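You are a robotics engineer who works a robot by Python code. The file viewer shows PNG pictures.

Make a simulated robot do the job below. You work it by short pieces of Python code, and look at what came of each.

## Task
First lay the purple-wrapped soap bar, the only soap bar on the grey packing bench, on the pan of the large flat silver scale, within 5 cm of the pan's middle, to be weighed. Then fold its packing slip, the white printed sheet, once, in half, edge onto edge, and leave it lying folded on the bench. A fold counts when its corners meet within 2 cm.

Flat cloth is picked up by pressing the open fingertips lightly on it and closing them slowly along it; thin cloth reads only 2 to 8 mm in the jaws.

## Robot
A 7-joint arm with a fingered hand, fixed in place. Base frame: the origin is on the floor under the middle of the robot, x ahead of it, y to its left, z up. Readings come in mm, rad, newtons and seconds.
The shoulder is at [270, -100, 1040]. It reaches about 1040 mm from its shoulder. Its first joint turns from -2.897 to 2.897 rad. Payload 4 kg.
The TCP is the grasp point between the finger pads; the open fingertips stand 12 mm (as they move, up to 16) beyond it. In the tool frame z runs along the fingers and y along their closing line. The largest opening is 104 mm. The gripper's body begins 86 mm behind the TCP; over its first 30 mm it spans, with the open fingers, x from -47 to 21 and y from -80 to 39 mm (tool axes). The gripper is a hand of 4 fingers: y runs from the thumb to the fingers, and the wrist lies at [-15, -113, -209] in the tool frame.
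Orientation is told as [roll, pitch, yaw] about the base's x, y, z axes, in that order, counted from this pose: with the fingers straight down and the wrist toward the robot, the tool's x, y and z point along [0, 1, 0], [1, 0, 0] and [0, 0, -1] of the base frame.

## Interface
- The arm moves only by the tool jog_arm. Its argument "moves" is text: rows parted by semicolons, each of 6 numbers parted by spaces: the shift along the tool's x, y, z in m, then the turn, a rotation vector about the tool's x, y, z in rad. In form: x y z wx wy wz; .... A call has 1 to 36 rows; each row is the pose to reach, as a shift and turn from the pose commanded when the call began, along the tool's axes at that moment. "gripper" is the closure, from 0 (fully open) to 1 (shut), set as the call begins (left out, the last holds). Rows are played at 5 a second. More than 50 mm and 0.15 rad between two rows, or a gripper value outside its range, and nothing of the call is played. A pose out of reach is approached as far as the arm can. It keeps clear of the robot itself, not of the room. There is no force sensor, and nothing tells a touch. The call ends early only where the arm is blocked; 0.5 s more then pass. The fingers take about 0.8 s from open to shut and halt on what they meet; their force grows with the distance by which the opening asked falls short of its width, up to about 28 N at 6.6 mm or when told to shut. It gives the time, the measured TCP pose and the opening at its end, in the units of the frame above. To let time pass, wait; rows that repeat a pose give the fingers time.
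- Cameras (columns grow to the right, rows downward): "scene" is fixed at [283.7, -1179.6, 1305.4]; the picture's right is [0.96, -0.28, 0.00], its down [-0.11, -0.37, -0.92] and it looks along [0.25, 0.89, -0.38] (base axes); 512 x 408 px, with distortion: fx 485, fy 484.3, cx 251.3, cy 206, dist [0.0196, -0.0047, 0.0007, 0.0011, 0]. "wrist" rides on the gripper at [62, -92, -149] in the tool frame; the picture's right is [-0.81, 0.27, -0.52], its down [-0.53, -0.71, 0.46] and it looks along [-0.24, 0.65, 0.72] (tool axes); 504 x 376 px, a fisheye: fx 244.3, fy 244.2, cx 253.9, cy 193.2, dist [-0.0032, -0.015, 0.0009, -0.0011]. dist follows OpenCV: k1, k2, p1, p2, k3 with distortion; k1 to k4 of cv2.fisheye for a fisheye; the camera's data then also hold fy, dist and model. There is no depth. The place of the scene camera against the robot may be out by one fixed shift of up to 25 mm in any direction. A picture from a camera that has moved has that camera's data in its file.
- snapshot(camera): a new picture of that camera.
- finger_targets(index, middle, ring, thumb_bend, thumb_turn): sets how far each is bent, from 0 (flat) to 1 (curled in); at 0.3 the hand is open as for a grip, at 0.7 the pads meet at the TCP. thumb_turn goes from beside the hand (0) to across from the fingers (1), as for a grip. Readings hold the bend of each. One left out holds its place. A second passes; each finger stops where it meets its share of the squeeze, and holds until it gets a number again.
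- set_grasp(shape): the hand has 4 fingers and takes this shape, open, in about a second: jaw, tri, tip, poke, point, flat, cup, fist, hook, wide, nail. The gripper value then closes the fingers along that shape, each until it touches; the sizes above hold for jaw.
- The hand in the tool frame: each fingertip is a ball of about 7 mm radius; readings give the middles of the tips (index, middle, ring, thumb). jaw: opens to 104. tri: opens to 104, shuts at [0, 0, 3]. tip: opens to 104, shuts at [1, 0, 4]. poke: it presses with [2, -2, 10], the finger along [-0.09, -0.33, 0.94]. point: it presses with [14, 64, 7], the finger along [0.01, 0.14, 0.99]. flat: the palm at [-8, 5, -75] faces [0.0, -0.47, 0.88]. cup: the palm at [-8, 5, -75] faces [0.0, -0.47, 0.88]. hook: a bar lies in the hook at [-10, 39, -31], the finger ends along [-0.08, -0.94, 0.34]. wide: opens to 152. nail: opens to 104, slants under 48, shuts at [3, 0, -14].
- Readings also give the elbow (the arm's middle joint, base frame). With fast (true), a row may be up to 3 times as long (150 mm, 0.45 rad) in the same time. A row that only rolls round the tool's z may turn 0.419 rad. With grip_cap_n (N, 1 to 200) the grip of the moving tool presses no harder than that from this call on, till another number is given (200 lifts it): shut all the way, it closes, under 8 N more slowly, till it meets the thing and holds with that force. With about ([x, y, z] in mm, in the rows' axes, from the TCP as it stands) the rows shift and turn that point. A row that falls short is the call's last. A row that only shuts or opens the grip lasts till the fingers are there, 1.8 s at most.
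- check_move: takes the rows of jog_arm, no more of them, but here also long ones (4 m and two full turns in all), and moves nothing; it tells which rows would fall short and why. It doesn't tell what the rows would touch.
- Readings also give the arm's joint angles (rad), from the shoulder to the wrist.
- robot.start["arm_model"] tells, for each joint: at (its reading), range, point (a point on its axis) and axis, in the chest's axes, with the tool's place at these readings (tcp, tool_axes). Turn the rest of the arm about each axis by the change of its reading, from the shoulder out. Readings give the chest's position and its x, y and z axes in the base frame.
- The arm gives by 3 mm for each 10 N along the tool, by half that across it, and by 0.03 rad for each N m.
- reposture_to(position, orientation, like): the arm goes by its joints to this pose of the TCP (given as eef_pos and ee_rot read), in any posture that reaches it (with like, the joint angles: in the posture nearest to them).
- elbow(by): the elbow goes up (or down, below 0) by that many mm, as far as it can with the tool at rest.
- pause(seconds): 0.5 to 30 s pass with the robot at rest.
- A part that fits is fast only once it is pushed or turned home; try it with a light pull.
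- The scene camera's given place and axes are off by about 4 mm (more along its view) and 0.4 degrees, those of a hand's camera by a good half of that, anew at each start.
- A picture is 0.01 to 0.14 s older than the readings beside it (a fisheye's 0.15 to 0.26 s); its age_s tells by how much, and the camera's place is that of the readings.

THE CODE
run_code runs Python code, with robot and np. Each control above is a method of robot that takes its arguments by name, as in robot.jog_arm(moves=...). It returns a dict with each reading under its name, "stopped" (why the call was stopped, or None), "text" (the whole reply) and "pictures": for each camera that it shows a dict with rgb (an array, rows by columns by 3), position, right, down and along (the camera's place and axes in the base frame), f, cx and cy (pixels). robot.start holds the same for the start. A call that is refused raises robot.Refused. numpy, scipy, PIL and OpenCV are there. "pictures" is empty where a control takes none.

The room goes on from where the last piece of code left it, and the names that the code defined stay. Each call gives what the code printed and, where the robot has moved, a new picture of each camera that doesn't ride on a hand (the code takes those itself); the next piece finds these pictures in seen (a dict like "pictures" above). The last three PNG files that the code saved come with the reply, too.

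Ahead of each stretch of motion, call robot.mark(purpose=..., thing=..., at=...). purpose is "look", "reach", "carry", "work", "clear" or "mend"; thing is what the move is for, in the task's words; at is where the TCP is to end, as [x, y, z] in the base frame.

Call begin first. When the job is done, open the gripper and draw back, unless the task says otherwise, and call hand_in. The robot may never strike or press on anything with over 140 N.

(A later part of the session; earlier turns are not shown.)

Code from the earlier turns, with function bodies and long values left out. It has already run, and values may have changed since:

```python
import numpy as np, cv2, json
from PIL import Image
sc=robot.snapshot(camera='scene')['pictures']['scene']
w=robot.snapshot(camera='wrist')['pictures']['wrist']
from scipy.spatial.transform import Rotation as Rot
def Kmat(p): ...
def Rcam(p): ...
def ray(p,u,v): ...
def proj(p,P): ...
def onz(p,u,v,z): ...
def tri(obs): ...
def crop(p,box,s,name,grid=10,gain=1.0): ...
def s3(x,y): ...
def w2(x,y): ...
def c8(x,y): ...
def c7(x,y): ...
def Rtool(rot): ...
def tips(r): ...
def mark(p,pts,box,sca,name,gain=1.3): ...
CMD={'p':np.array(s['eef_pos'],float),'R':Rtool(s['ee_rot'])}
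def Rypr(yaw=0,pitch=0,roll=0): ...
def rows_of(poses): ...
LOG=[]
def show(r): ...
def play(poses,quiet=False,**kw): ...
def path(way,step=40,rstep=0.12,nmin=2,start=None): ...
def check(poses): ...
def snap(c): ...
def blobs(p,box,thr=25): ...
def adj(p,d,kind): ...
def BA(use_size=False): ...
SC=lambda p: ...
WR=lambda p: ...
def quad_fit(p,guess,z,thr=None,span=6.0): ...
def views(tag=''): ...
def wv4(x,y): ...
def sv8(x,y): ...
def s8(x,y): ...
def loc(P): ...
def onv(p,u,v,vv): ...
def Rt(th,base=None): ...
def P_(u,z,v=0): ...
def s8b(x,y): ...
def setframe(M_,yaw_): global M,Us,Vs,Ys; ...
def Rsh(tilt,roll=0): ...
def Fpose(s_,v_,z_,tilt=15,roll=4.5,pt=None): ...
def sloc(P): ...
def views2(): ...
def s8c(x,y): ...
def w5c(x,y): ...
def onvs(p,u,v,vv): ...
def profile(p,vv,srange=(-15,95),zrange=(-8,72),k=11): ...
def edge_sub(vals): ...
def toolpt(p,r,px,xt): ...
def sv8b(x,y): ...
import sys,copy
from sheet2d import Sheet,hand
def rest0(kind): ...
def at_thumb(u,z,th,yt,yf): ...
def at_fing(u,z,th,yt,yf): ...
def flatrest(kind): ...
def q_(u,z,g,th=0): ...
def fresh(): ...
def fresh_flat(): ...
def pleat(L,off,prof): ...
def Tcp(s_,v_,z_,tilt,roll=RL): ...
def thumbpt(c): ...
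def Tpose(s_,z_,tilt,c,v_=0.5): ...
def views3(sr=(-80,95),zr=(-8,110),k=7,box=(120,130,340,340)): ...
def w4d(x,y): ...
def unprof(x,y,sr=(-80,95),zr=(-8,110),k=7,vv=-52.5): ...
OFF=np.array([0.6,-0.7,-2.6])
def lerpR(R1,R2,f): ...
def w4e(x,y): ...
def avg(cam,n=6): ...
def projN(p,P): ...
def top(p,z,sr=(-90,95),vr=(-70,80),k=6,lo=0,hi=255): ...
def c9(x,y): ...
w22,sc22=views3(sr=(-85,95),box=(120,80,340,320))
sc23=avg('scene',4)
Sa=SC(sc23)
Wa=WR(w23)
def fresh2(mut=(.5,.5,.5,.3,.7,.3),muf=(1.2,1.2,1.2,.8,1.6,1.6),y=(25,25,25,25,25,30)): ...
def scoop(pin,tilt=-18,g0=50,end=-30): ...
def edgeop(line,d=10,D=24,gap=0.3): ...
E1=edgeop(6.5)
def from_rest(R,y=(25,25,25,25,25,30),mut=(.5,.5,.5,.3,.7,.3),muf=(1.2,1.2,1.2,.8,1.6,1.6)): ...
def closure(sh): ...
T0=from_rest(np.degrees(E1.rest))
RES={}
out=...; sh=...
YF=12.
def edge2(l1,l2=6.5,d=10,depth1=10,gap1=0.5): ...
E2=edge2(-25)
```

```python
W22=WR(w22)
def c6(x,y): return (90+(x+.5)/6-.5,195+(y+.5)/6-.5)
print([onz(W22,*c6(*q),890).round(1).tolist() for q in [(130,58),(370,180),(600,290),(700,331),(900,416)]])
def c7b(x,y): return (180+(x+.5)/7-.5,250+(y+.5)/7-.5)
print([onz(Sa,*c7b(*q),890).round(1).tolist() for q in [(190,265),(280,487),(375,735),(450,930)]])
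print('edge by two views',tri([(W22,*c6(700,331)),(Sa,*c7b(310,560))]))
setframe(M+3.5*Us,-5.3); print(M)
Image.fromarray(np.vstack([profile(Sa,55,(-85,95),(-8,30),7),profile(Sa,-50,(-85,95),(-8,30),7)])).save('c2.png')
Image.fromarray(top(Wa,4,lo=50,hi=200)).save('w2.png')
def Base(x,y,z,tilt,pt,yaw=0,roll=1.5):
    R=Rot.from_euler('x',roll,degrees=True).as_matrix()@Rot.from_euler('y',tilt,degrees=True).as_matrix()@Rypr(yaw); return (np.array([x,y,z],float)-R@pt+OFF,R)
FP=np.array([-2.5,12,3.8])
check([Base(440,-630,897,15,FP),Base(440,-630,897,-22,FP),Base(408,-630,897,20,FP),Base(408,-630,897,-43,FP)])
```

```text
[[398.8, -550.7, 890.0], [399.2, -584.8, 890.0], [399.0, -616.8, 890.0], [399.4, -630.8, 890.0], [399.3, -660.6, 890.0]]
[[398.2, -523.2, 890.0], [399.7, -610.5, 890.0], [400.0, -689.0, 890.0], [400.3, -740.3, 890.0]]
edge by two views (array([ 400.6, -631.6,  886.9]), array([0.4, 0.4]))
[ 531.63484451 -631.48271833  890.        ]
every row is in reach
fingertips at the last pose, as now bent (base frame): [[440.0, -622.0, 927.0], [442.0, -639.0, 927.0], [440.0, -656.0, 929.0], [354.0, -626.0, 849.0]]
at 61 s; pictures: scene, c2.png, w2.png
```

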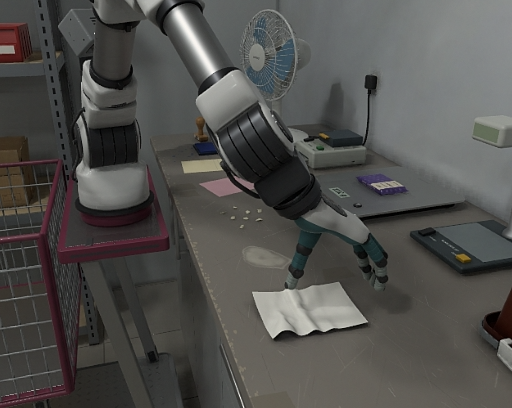

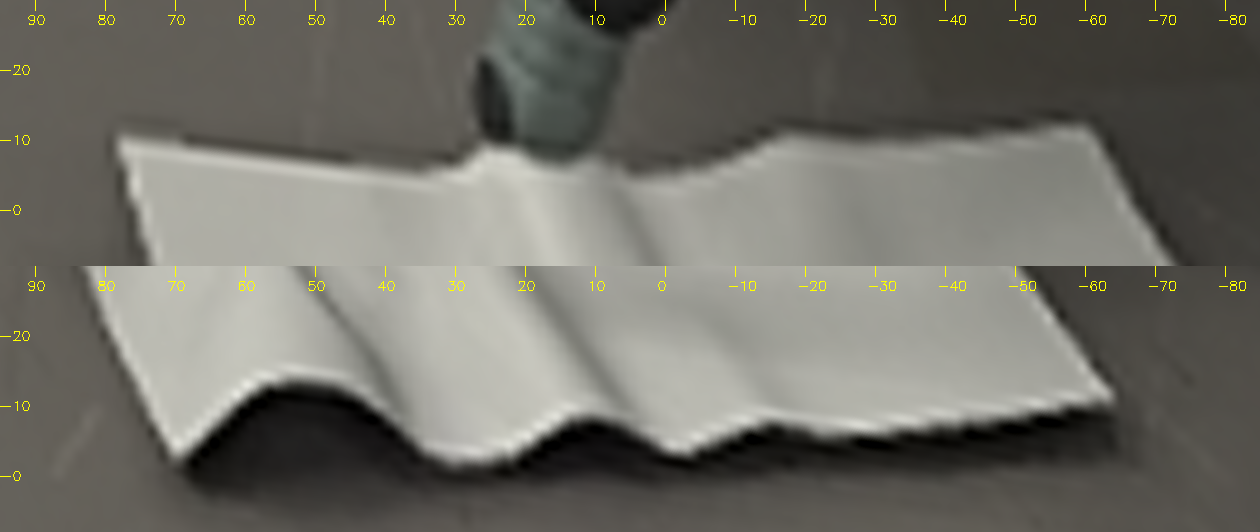

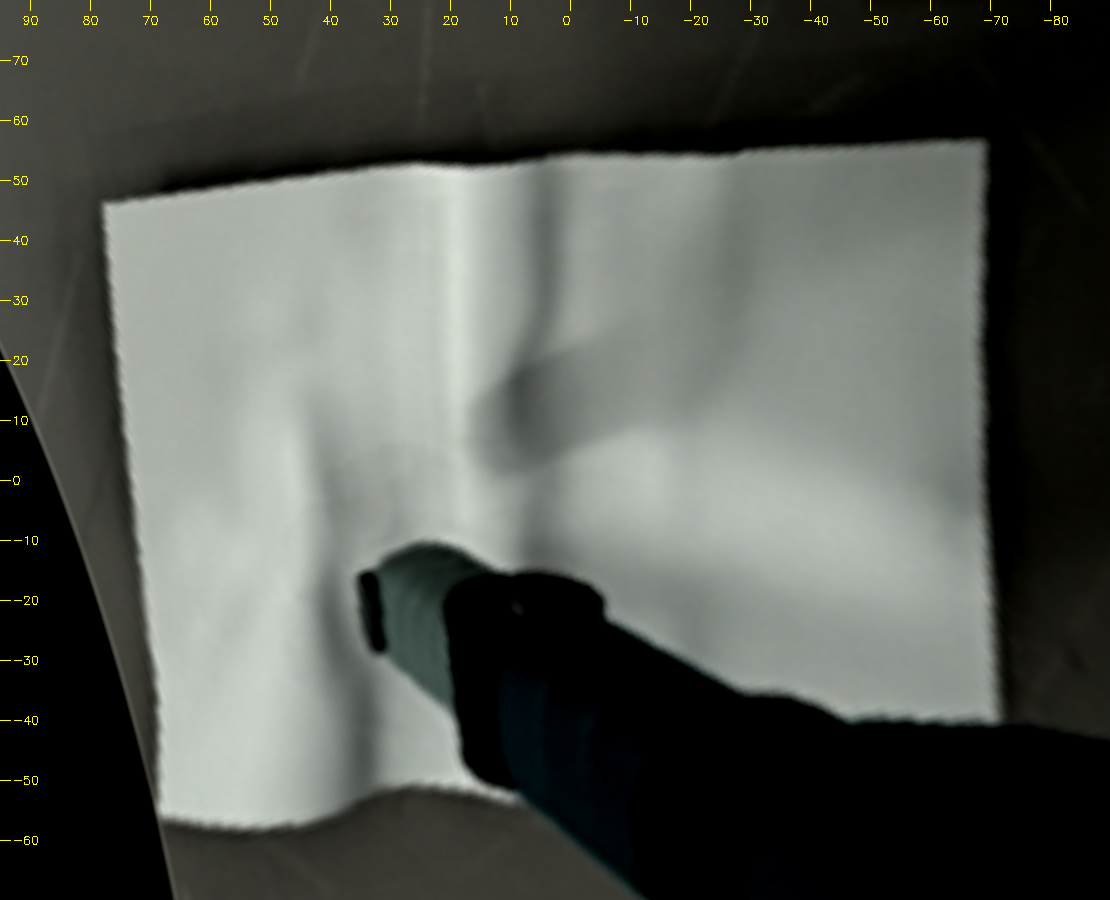

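```python
robot.mark(purpose='reach',thing='packing slip',at=[float(x) for x in Fpose(-10.5,0,7,14,1.5,FP)[0]])
r=robot.finger_targets(index=0.65,middle=0.65,ring=0.65,thumb_bend=0.45); LOG.append(r); show(r); print(r['fingertips'])
ft=np.array(r['fingertips']); FP=ft[:2].mean(0); TP=ft[3]; print(FP,np.linalg.norm((FP-TP)[1:]))
for roll in (0,1.5,3):
    p,R=Fpose(-10.5,0,7,14,roll,FP); print(roll,[sloc(p-OFF+R@t).tolist() for t in ft])
```

```text
{'t': 62.5, 'eef_pos': [559.2, -634.3, 941.9], 'ee_rot': [0.024, -0.002, -0.112], 'width': 48.7, 'bend': [0.56, 0.54, 0.59, 0.46, 0.98], 'stopped': None}
 tips [[582.1, -631.0, 936.2], [584.2, -648.2, 937.4], [575.9, -663.4, 939.1], [519.0, -627.1, 938.6]] 
 q [1.384, 0.569, 0.166, 1.745, 0.806, 0.731, -1.724] cmd [ 560.5 -635.5  942.4]
[[5.7, 22.4, 5.9], [-11.1, 26.4, 4.3], [-27.1, 19.8, 2.2], [2.6, -40.8, 3.3]]
[-2.7 24.4  5.1] 65.22484189325412
0 [[-8.4, 8.4, 6.7], [-12.6, -8.4, 7.3], [-6.7, -24.4, 10.9], [52.3, 5.3, 24.5]]
1.5 [[-8.4, 8.4, 6.9], [-12.6, -8.4, 7.1], [-6.7, -24.5, 10.3], [52.3, 4.8, 24.7]]
3 [[-8.4, 8.4, 7.1], [-12.6, -8.4, 6.9], [-6.7, -24.6, 9.6], [52.3, 4.4, 24.8]]
at 62 s; pictures: scene
```

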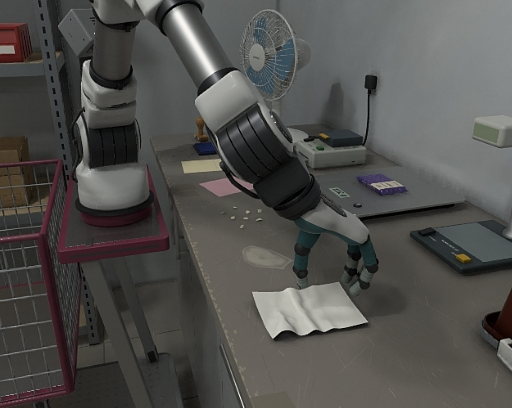

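```python
FP=np.array([-2.7,16,4.3])
r=play(path([Fpose(-12,0,24,14,2,FP)],step=16))
ft=np.array(r['fingertips']); print(ft.tolist(),[sloc(t).tolist() for t in tips(r)])
```

```text
{'t': 63.9, 'eef_pos': [527.8, -628.9, 922.2], 'ee_rot': [0.034, 0.241, -0.085], 'width': 39.5, 'bend': [0.65, 0.65, 0.65, 0.51, 0.98], 'stopped': None}
 tips [[539.3, -624.0, 915.3], [540.0, -640.5, 914.7], [538.7, -657.5, 918.1], [487.8, -622.8, 928.8]] 
 q [1.23, 0.585, 0.005, 1.707, 0.55, 0.777, -1.51] cmd [ 530.  -629.5  919.5]
[[5.7, 12.4, 4.3], [-10.7, 14.6, 3.8], [-27.6, 13.9, -0.1], [2.6, -40.8, 3.3]] [[-7.0, 8.1, 25.3], [-9.2, -8.2, 24.7], [-9.4, -25.3, 28.1], [44.5, 4.6, 38.8]]
at 64 s; pictures: scene
```

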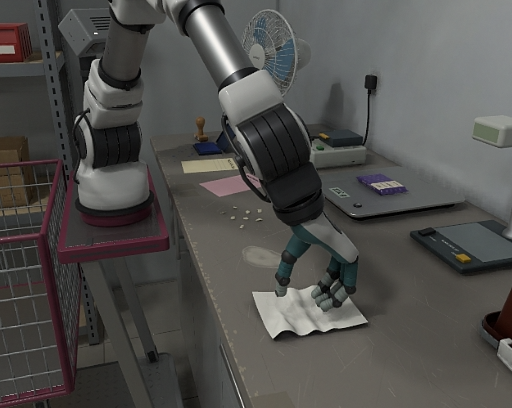

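```python
FP=np.array([-2.5,13.5,4.05]); OFF=np.array([1.6,-0.6,-2.7]); XE=399.0
pp=path([Fpose(-10.5,0,8,14,2,FP)],step=9)+[Fpose(-10.5,0,5.5,14,2,FP)]*2
pin0=M+10.5*Us; Y0=float(pin0[1])
pd=path([Base(XE+40.5,Y0,895.5,14,FP,0,2)],step=17,start=pp[-1])
robot.mark(purpose='work',thing='packing slip',at=[float(x) for x in pd[-1][0]])
r=play(pp+pd)
print(r['fingertips'])
setframe([XE,Y0],0)
print([sloc(t).tolist() for t in tips(r)])
def views4(vv=-50):
    wv=snap('wrist'); sv=snap('scene')
    Image.fromarray(profile(SC(sv),vv,(-110,90),(-70,75),6)).save('c1.png')
    Image.fromarray(top(WR(wv),3,(-115,75),(-70,75),5,20,220)).save('w2.png')
    return wv,sv
w24,sc24=views4()
```

```text
{'t': 66.3, 'eef_pos': [430.3, -628.9, 902.4], 'ee_rot': [0.04, 0.241, 0.008], 'width': 39.3, 'bend': [0.66, 0.65, 0.65, 0.51, 0.98], 'stopped': None}
 tips [[442.5, -622.9, 896.4], [443.1, -639.5, 896.5], [443.8, -656.4, 898.1], [389.9, -626.5, 909.0]] 
 q [1.419, 0.579, 0.033, 1.782, 0.545, 0.817, -1.766] cmd [ 429.  -630.8  900.1]
[[5.8, 13.3, 3.1], [-10.8, 13.8, 2.3], [-27.6, 13.9, -0.1], [2.6, -40.8, 3.3]]
[[-43.5, 9.6, 6.4], [-44.1, -7.0, 6.5], [-44.8, -23.9, 8.1], [9.1, 6.0, 19.0]]
at 66 s; pictures: scene, c1.png, w2.png
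```

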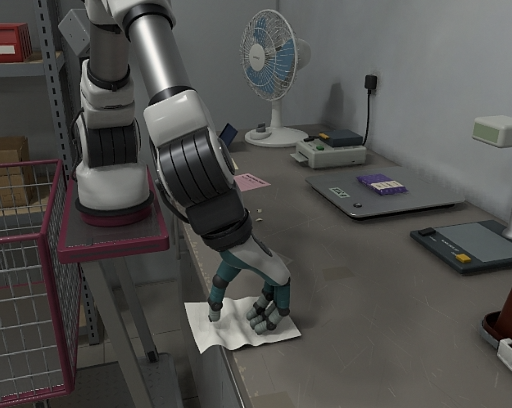

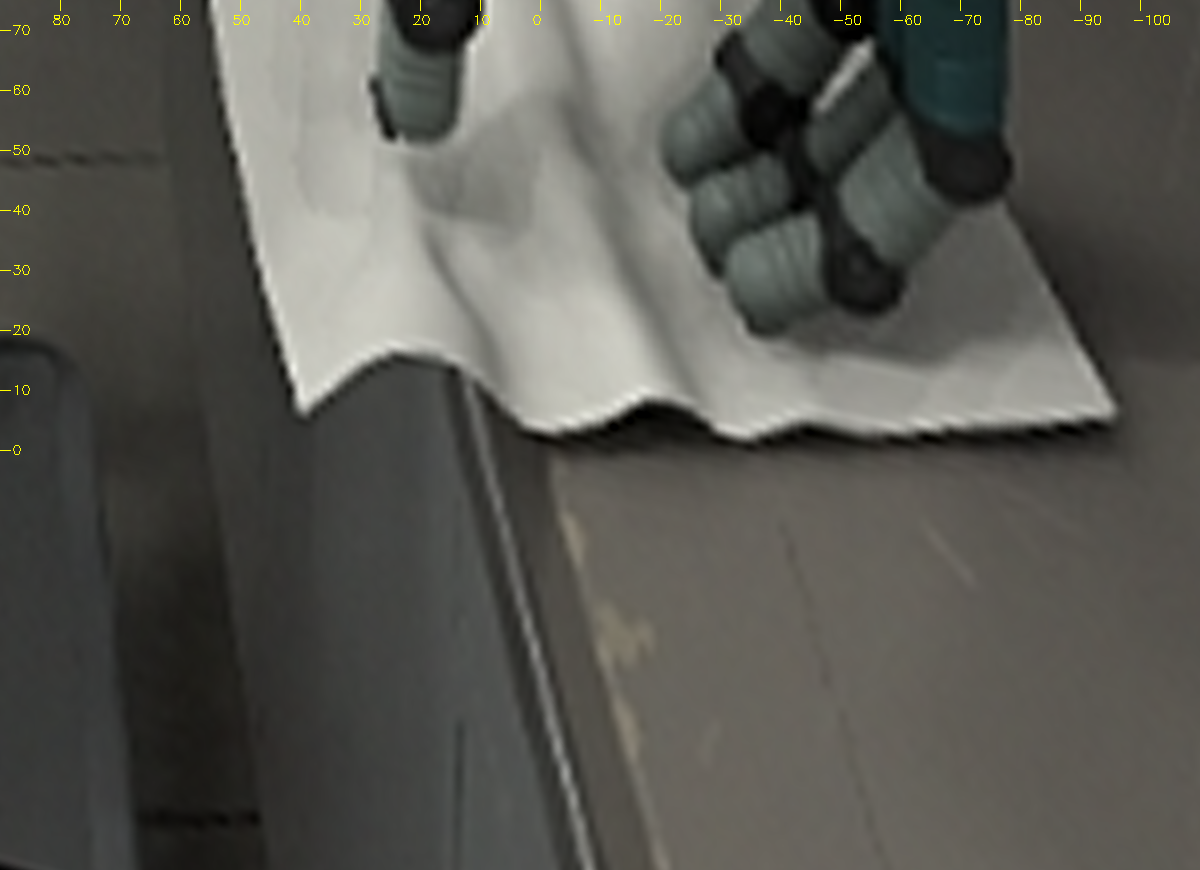

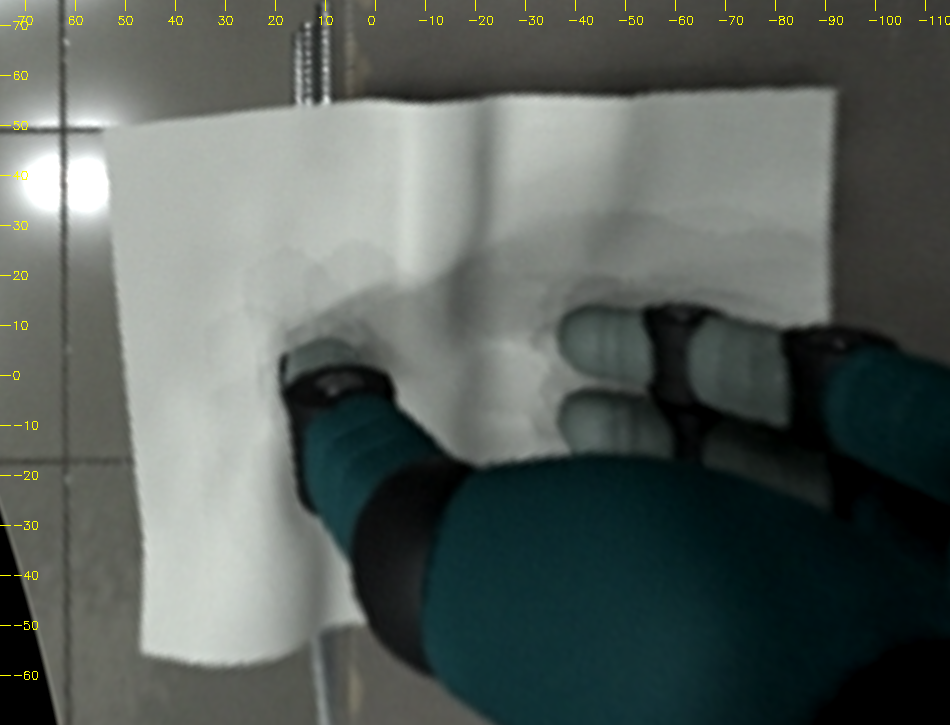

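```python
def Rock(x0,t0,t): return Base(x0+7*np.radians(t-t0),Y0,895.4,t,FP,0,2)
x0=XE+40.5+1.5
pp=[Rock(x0,14,t) for t in (10,4,-2,-8,-14,-19,-22,-22)]
robot.mark(purpose='work',thing='packing slip',at=[float(x) for x in pp[-1][0]])
r=play(pp); print(r['fingertips'],[sloc(t).tolist() for t in tips(r)])
w25,sc25=views4()
```

```text
{'t': 68.4, 'eef_pos': [423.3, -628.8, 894.0], 'ee_rot': [0.036, -0.388, -0.011], 'width': 39.6, 'bend': [0.65, 0.65, 0.65, 0.51, 0.98], 'stopped': None}
 tips [[436.6, -622.8, 895.4], [438.3, -639.9, 896.6], [436.2, -656.5, 898.4], [386.8, -625.7, 875.6]] 
 q [1.861, 0.731, 0.309, 1.845, 1.042, 1.019, -2.375] cmd [ 424.2 -630.5  891.5]
[[6.0, 12.8, 3.9], [-11.0, 15.0, 2.9], [-27.6, 13.9, -0.1], [2.6, -40.8, 3.3]] [[-37.6, 9.6, 5.4], [-39.3, -7.4, 6.6], [-37.2, -24.1, 8.4], [12.2, 6.8, -14.4]]
at 68 s; pictures: scene, c1.png, w2.png
```

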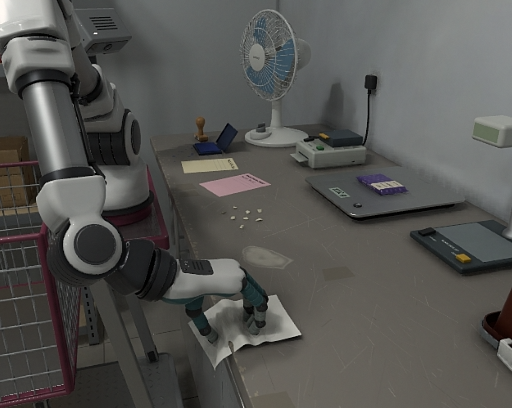

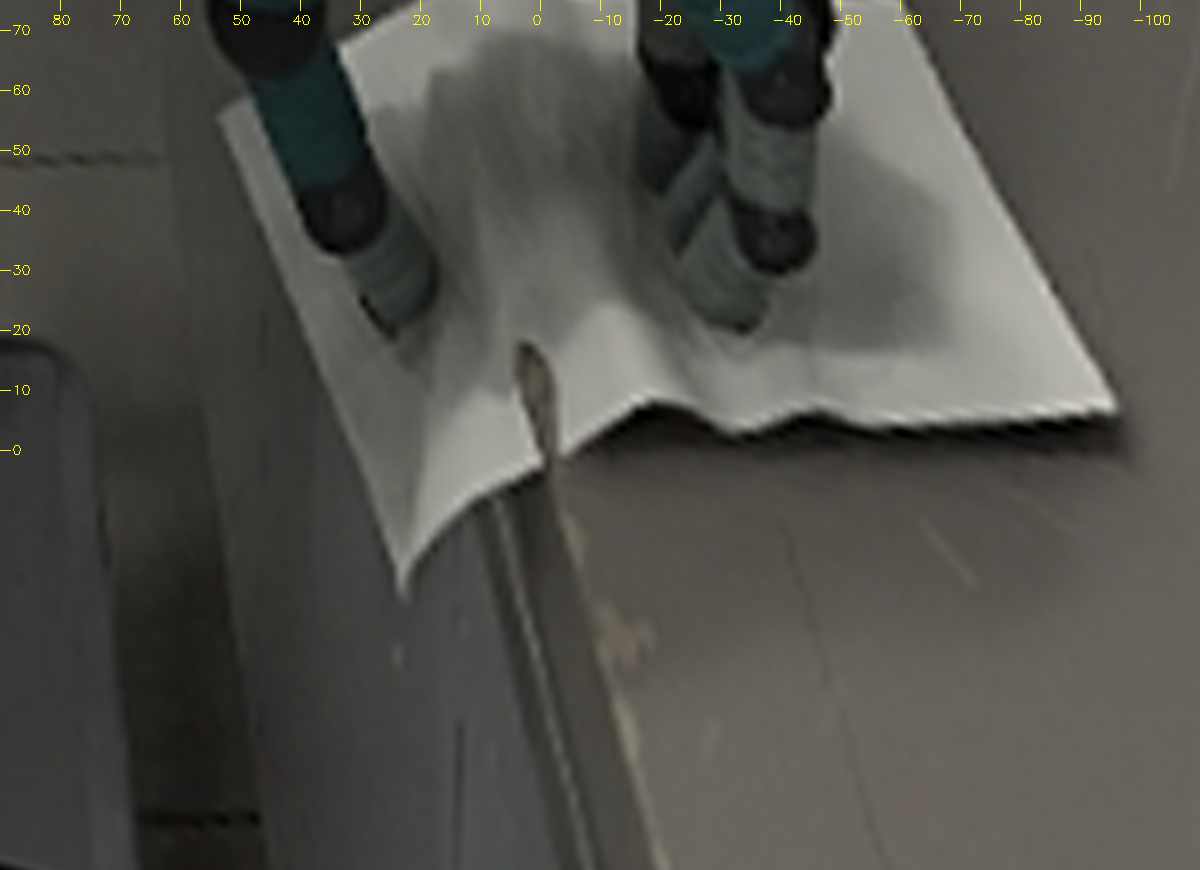

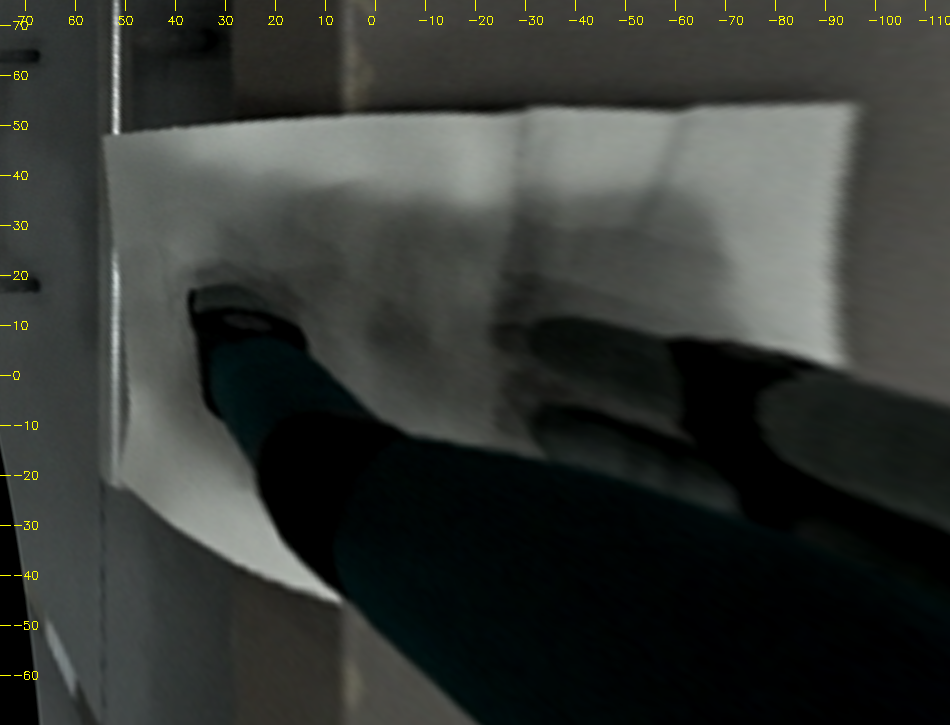

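```python
import inspect
print(CMD)
print(M,Us,Vs,Y0,x0,XE)
ps=snap('scene'); pw=snap('wrist')
from PIL import Image
Image.fromarray(ps['rgb']).resize((1024,816),Image.LANCZOS).save('sc.png')
Image.fromarray(pw['rgb']).resize((1008,752),Image.LANCZOS).save('wr.png')
```

```text
{'p': array([ 424.16763154, -630.50868999,  891.48594754]), 'R': array([[ 0.        ,  0.92718385,  0.37460659],
       [ 0.99939083, -0.01307358,  0.03235825],
       [ 0.0348995 ,  0.37437839, -0.92661904]])}
[ 399.        -632.4526095  890.       ] [1. 0. 0.] [-0.  1.  0.] -632.4526094950879 441.0 399.0
at 68 s; pictures: sc.png, wr.png
```

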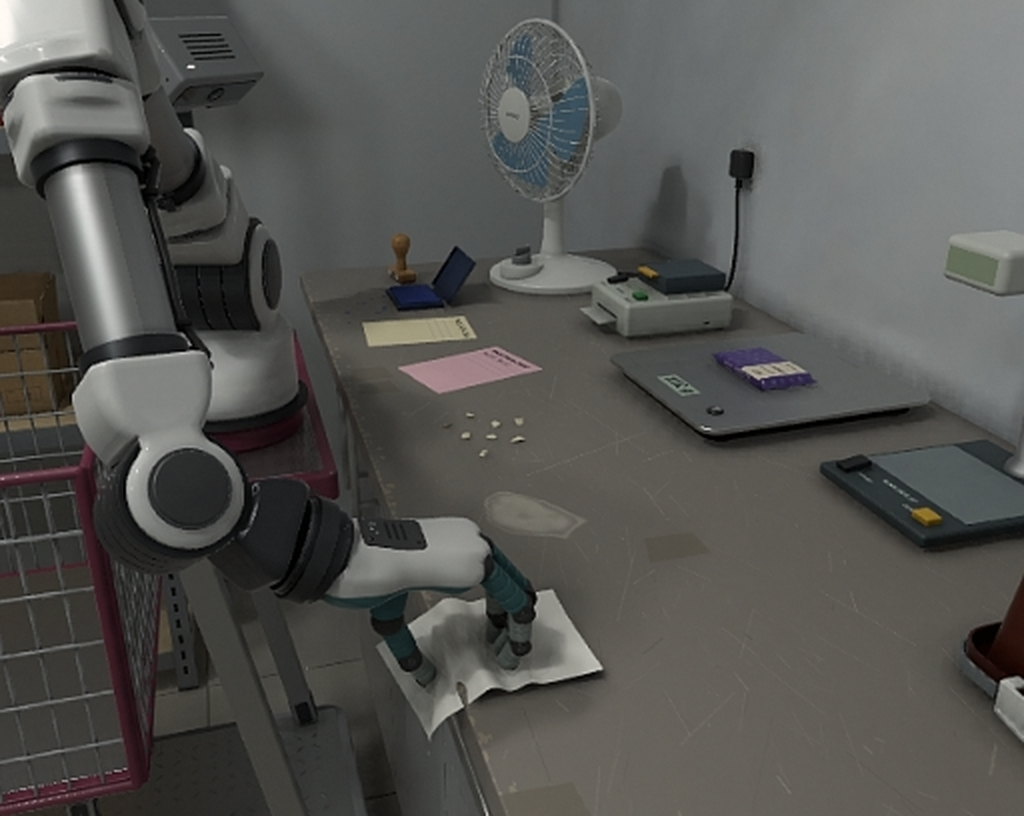

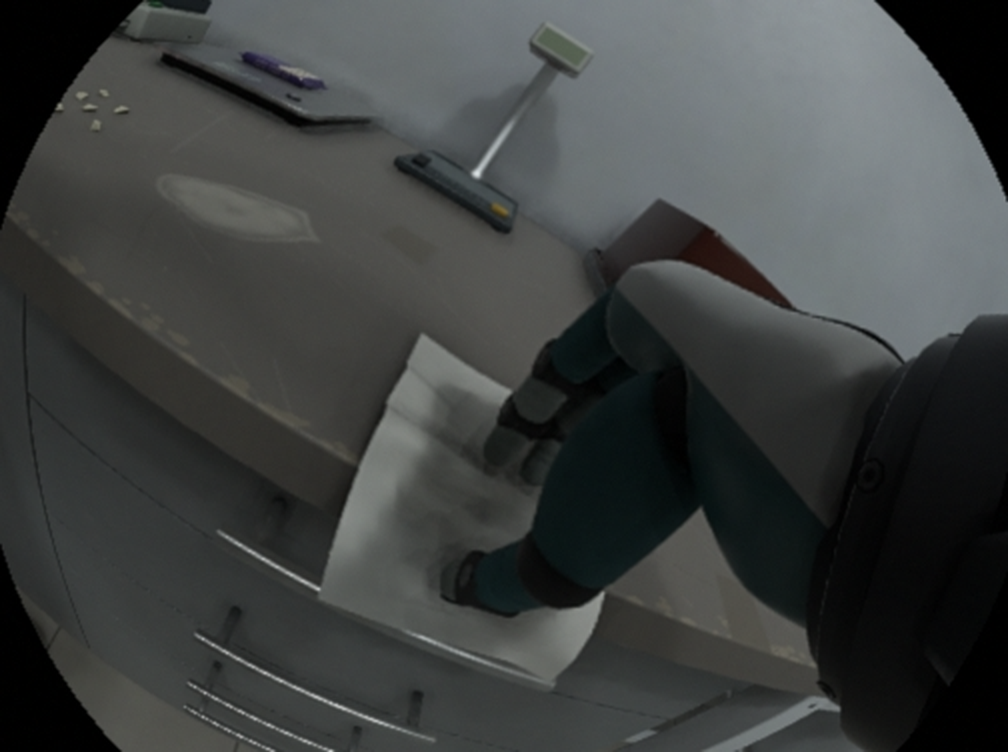

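```python
wv,sv=views4()
sa=avg('scene',6)
crop(sa,(175,270,320,385),8,'c2.png',grid=10,gain=1.3)
r=LOG[-1]; print(r['text'])
print([sloc(t) for t in tips(r)])
```

```text
t: 68.4
eef_pos: [423.3, -628.8, 894.0]
ee_rot: [0.036, -0.388, -0.011]
width: 39.6
shape: fingers
bend: [0.65, 0.65, 0.65, 0.51, 0.98]
fingertips: [[6.0, 12.8, 3.9], [-11.0, 15.0, 2.9], [-27.6, 13.9, -0.1], [2.6, -40.8, 3.3]]
joint angles: [1.861, 0.731, 0.309, 1.845, 1.042, 1.019, -2.375]
elbow: [195.3, -402.0, 1329.8]
joints allow a turn about the tool's z of: [6.283, -2.618]
chest position: [271.1, -2.1, 1038.7]
chest axes: [[1.0, 0.0, -0.0011], [0.0, 1.0, 0.0021], [0.0011, -0.0021, 1.0]]
[array([-37.6,   9.6,   5.4]), array([-39.3,  -7.4,   6.6]), array([-37.2, -24.1,   8.4]), array([ 12.2,   6.8, -14.4])]
at 68 s; pictures: c1.png, w2.png, c2.png
```

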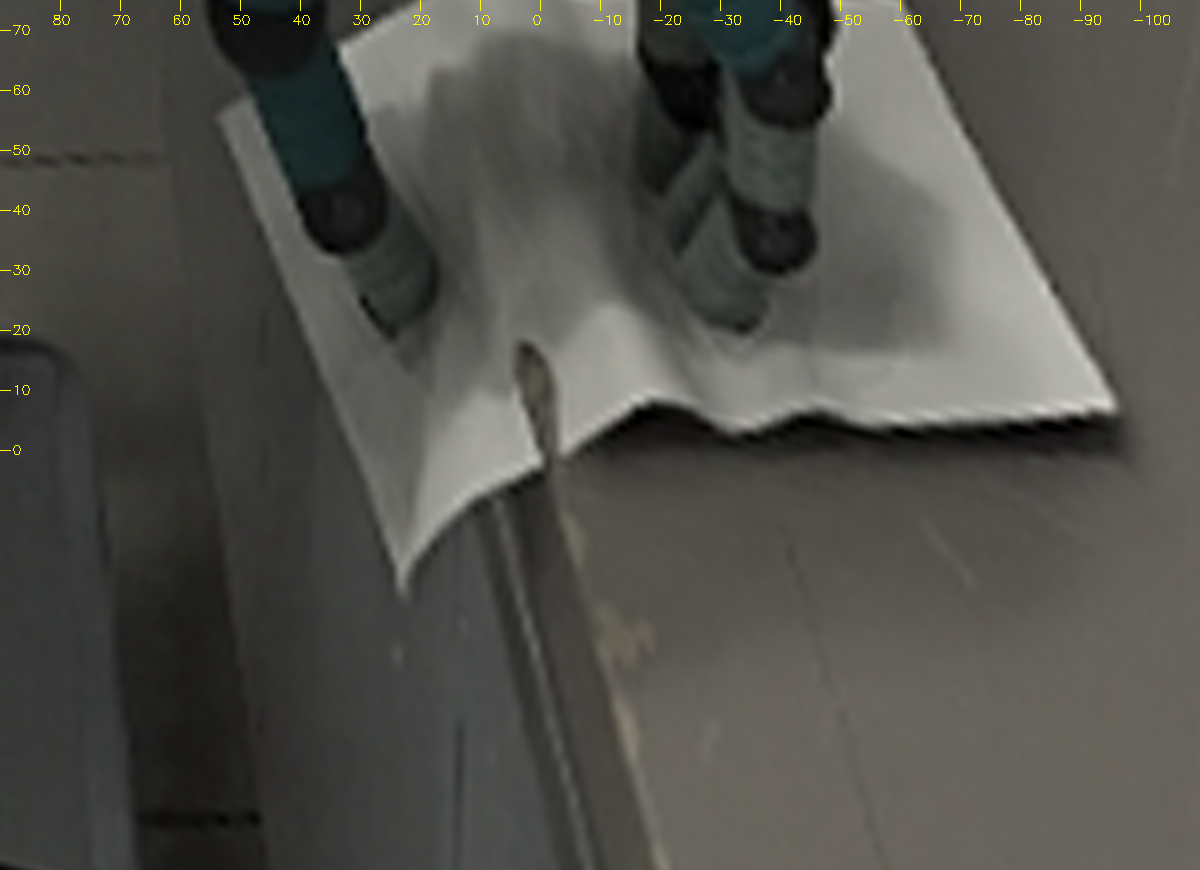

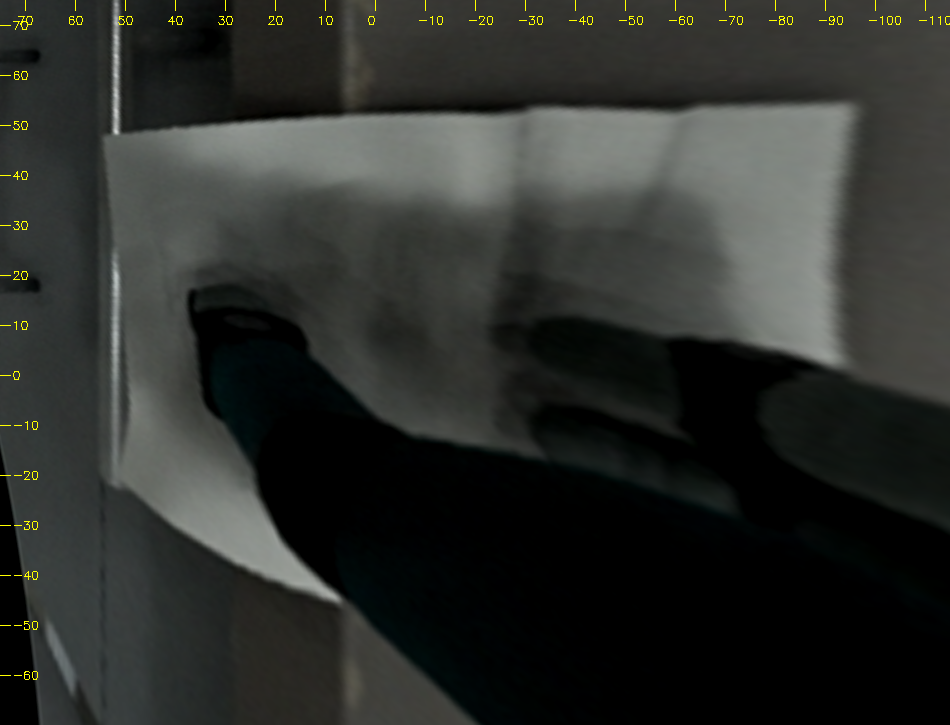

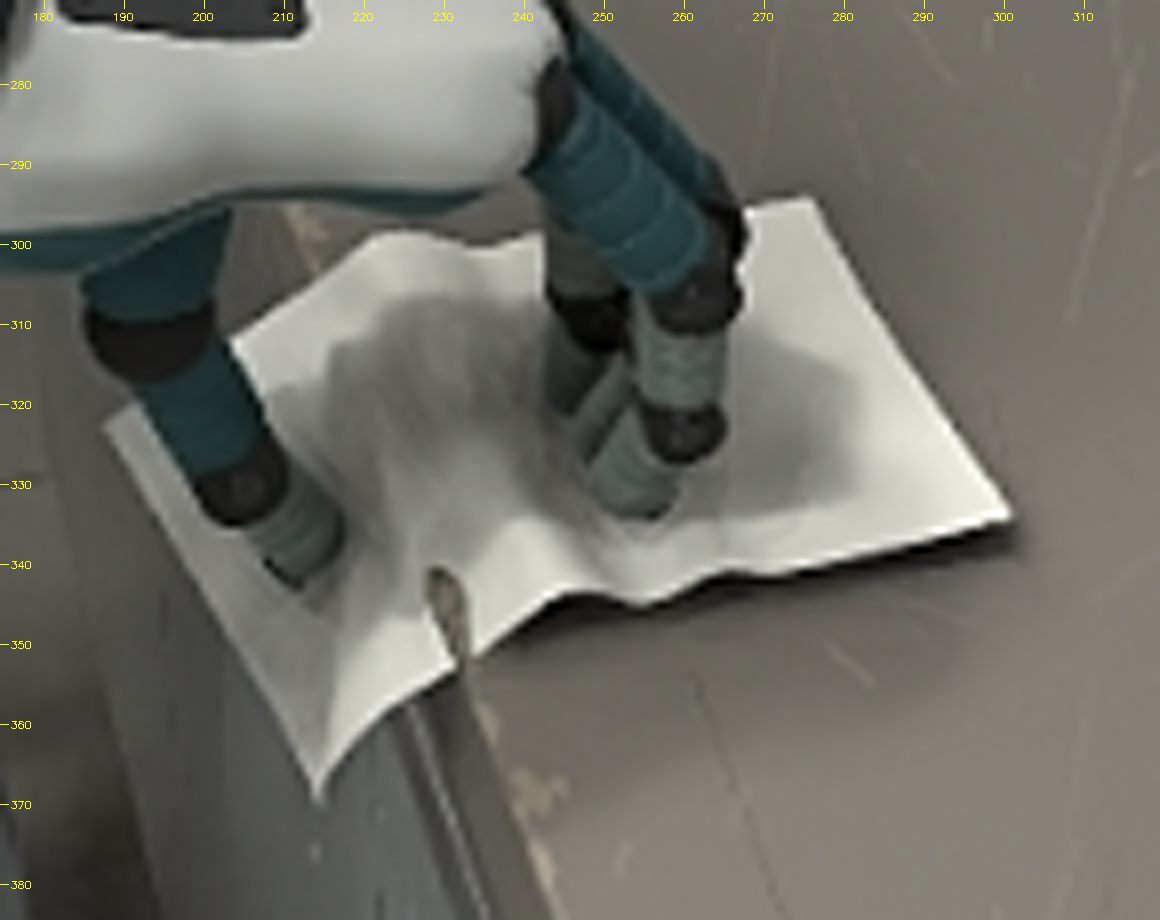

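```python
pe=Rock(x0,14,25)
robot.mark(purpose="work",thing="packing slip",at=[float(v) for v in pe[0]-OFF])
poses=[Rock(x0,14,t) for t in (-25,-27,-27,-24,-18,-11,-4,3,10,16,21,24,25)]
r=play(poses)
print([sloc(t) for t in tips(r)])
wv,sv=views4()
sa=avg('scene',6)
crop(sa,(175,270,320,385),8,'c2.png',grid=10,gain=1.3)
```

```text
{'t': 71.4, 'eef_pos': [431.6, -629.7, 904.5], 'ee_rot': [0.041, 0.434, 0.019], 'width': 38.8, 'bend': [0.66, 0.66, 0.65, 0.51, 0.98], 'stopped': None}
 tips [[441.5, -624.1, 897.3], [441.8, -639.2, 895.5], [444.3, -657.0, 897.7], [393.2, -627.7, 918.8]] 
 q [1.243, 0.588, -0.096, 1.735, 0.367, 0.836, -1.571] cmd [ 433.4 -630.9  902.2]
[array([-42.5,   8.3,   7.3]), array([-42.8,  -6.7,   5.5]), array([-45.3, -24.6,   7.7]), array([ 5.8,  4.8, 28.8])]
at 72 s; pictures: scene, c1.png, w2.png, c2.png
```

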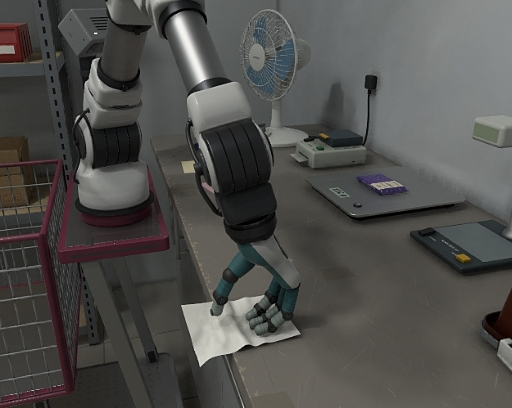

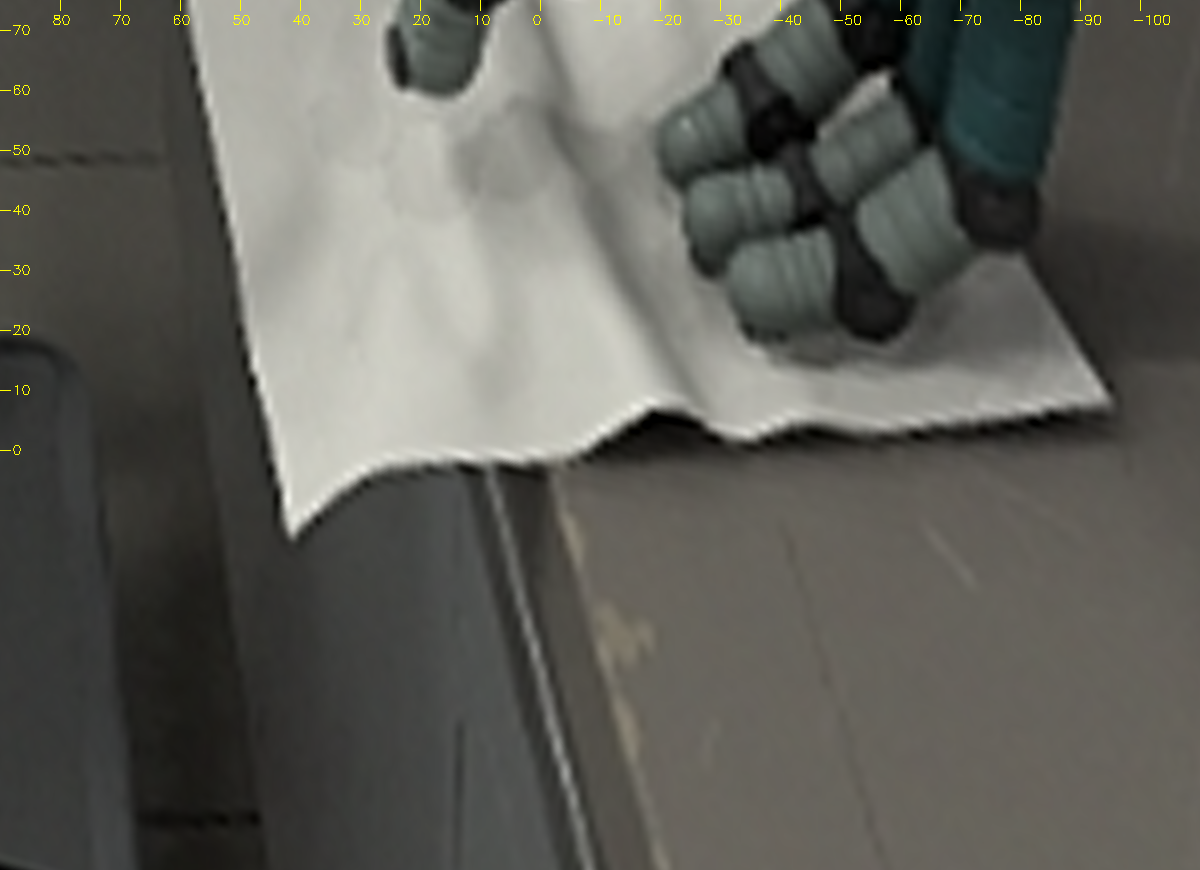

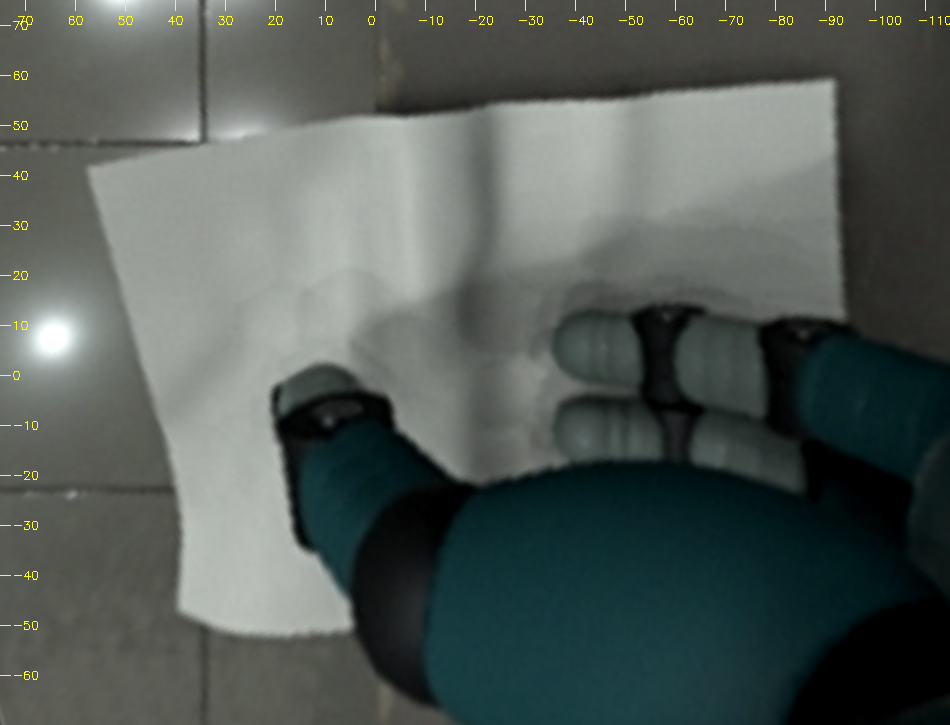

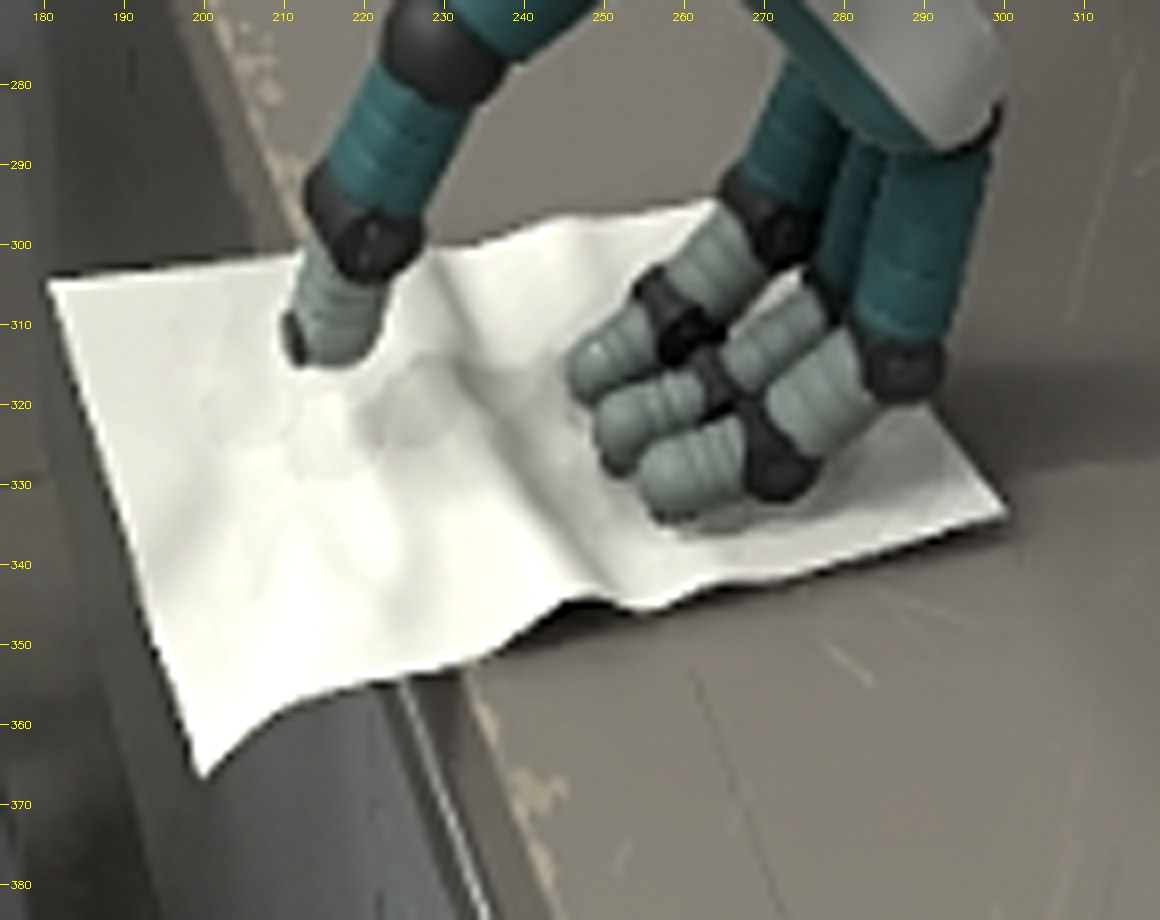

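```python
def tri_top(suv,sv_,zpl,sv_pic,wv_pic):
    # scene pixel + top view coordinates on plane zpl
    ps=SC(sv_pic); pw=WR(wv_pic)
    P=M-sv_[0]*Us+sv_[1]*Vs+np.array([0,0,zpl])
    o2=np.array(pw['position']); d2=P-o2; d2/=np.linalg.norm(d2)
    o1=np.array(ps['position']); d1=ray(ps,*suv); d1=d1/np.linalg.norm(d1)
    A=np.c_[d1,-d2]; t=np.linalg.lstsq(A,o2-o1,rcond=None)[0]
    a=o1+t[0]*d1; b=o2+t[1]*d2
    return sloc((a+b)/2),round(np.linalg.norm(a-b),1)
print(tri_top((180.3,304.3),(57.4,41.6),3,sv,wv))
print(tri_top((199.4,366.5),(39.5,-47),3,sv,wv))
print(sloc(WR(wv)['position']))
Image.fromarray(profile(SC(sa),52,(-110,90),(-40,45),6)).save('c1.png')
```

```text
(array([50.9, 43. , 21.1]), np.float64(0.3))
(array([ 42.9, -54.4, -10.2]), np.float64(0.4))
[-10.9  56.  188.1]
at 72 s; pictures: c1.png
```

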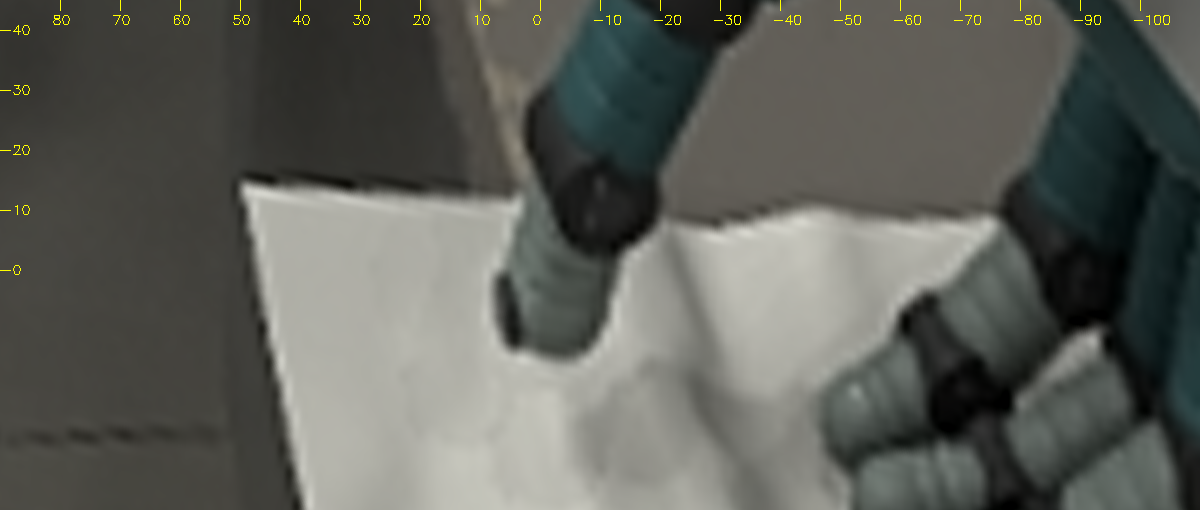

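```python
robot.mark(purpose="work",thing="packing slip",at=[float(v) for v in CMD['p']-OFF])
r=robot.finger_targets(thumb_turn=0.72); LOG.append(r); show(r)
print(r['fingertips'])
print([sloc(t) for t in tips(r)])
wv,sv=views4()
```

```text
{'t': 72.9, 'eef_pos': [431.5, -629.6, 904.6], 'ee_rot': [0.041, 0.434, 0.019], 'width': 45.5, 'bend': [0.66, 0.66, 0.65, 0.5, 0.81], 'stopped': None}
 tips [[441.4, -624.0, 897.4], [441.7, -639.1, 895.6], [444.2, -656.9, 897.8], [393.6, -599.0, 923.1]] 
 q [1.244, 0.588, -0.096, 1.737, 0.367, 0.836, -1.573] cmd [ 433.4 -630.9  902.2]
[[5.3, 12.1, 2.5], [-9.8, 12.9, 3.5], [-27.6, 13.9, -0.1], [31.3, -41.6, 0.2]]
[array([-42.4,   8.4,   7.4]), array([-42.7,  -6.6,   5.6]), array([-45.2, -24.5,   7.8]), array([ 5.4, 33.4, 33.1])]
at 73 s; pictures: scene, c1.png, w2.png
```

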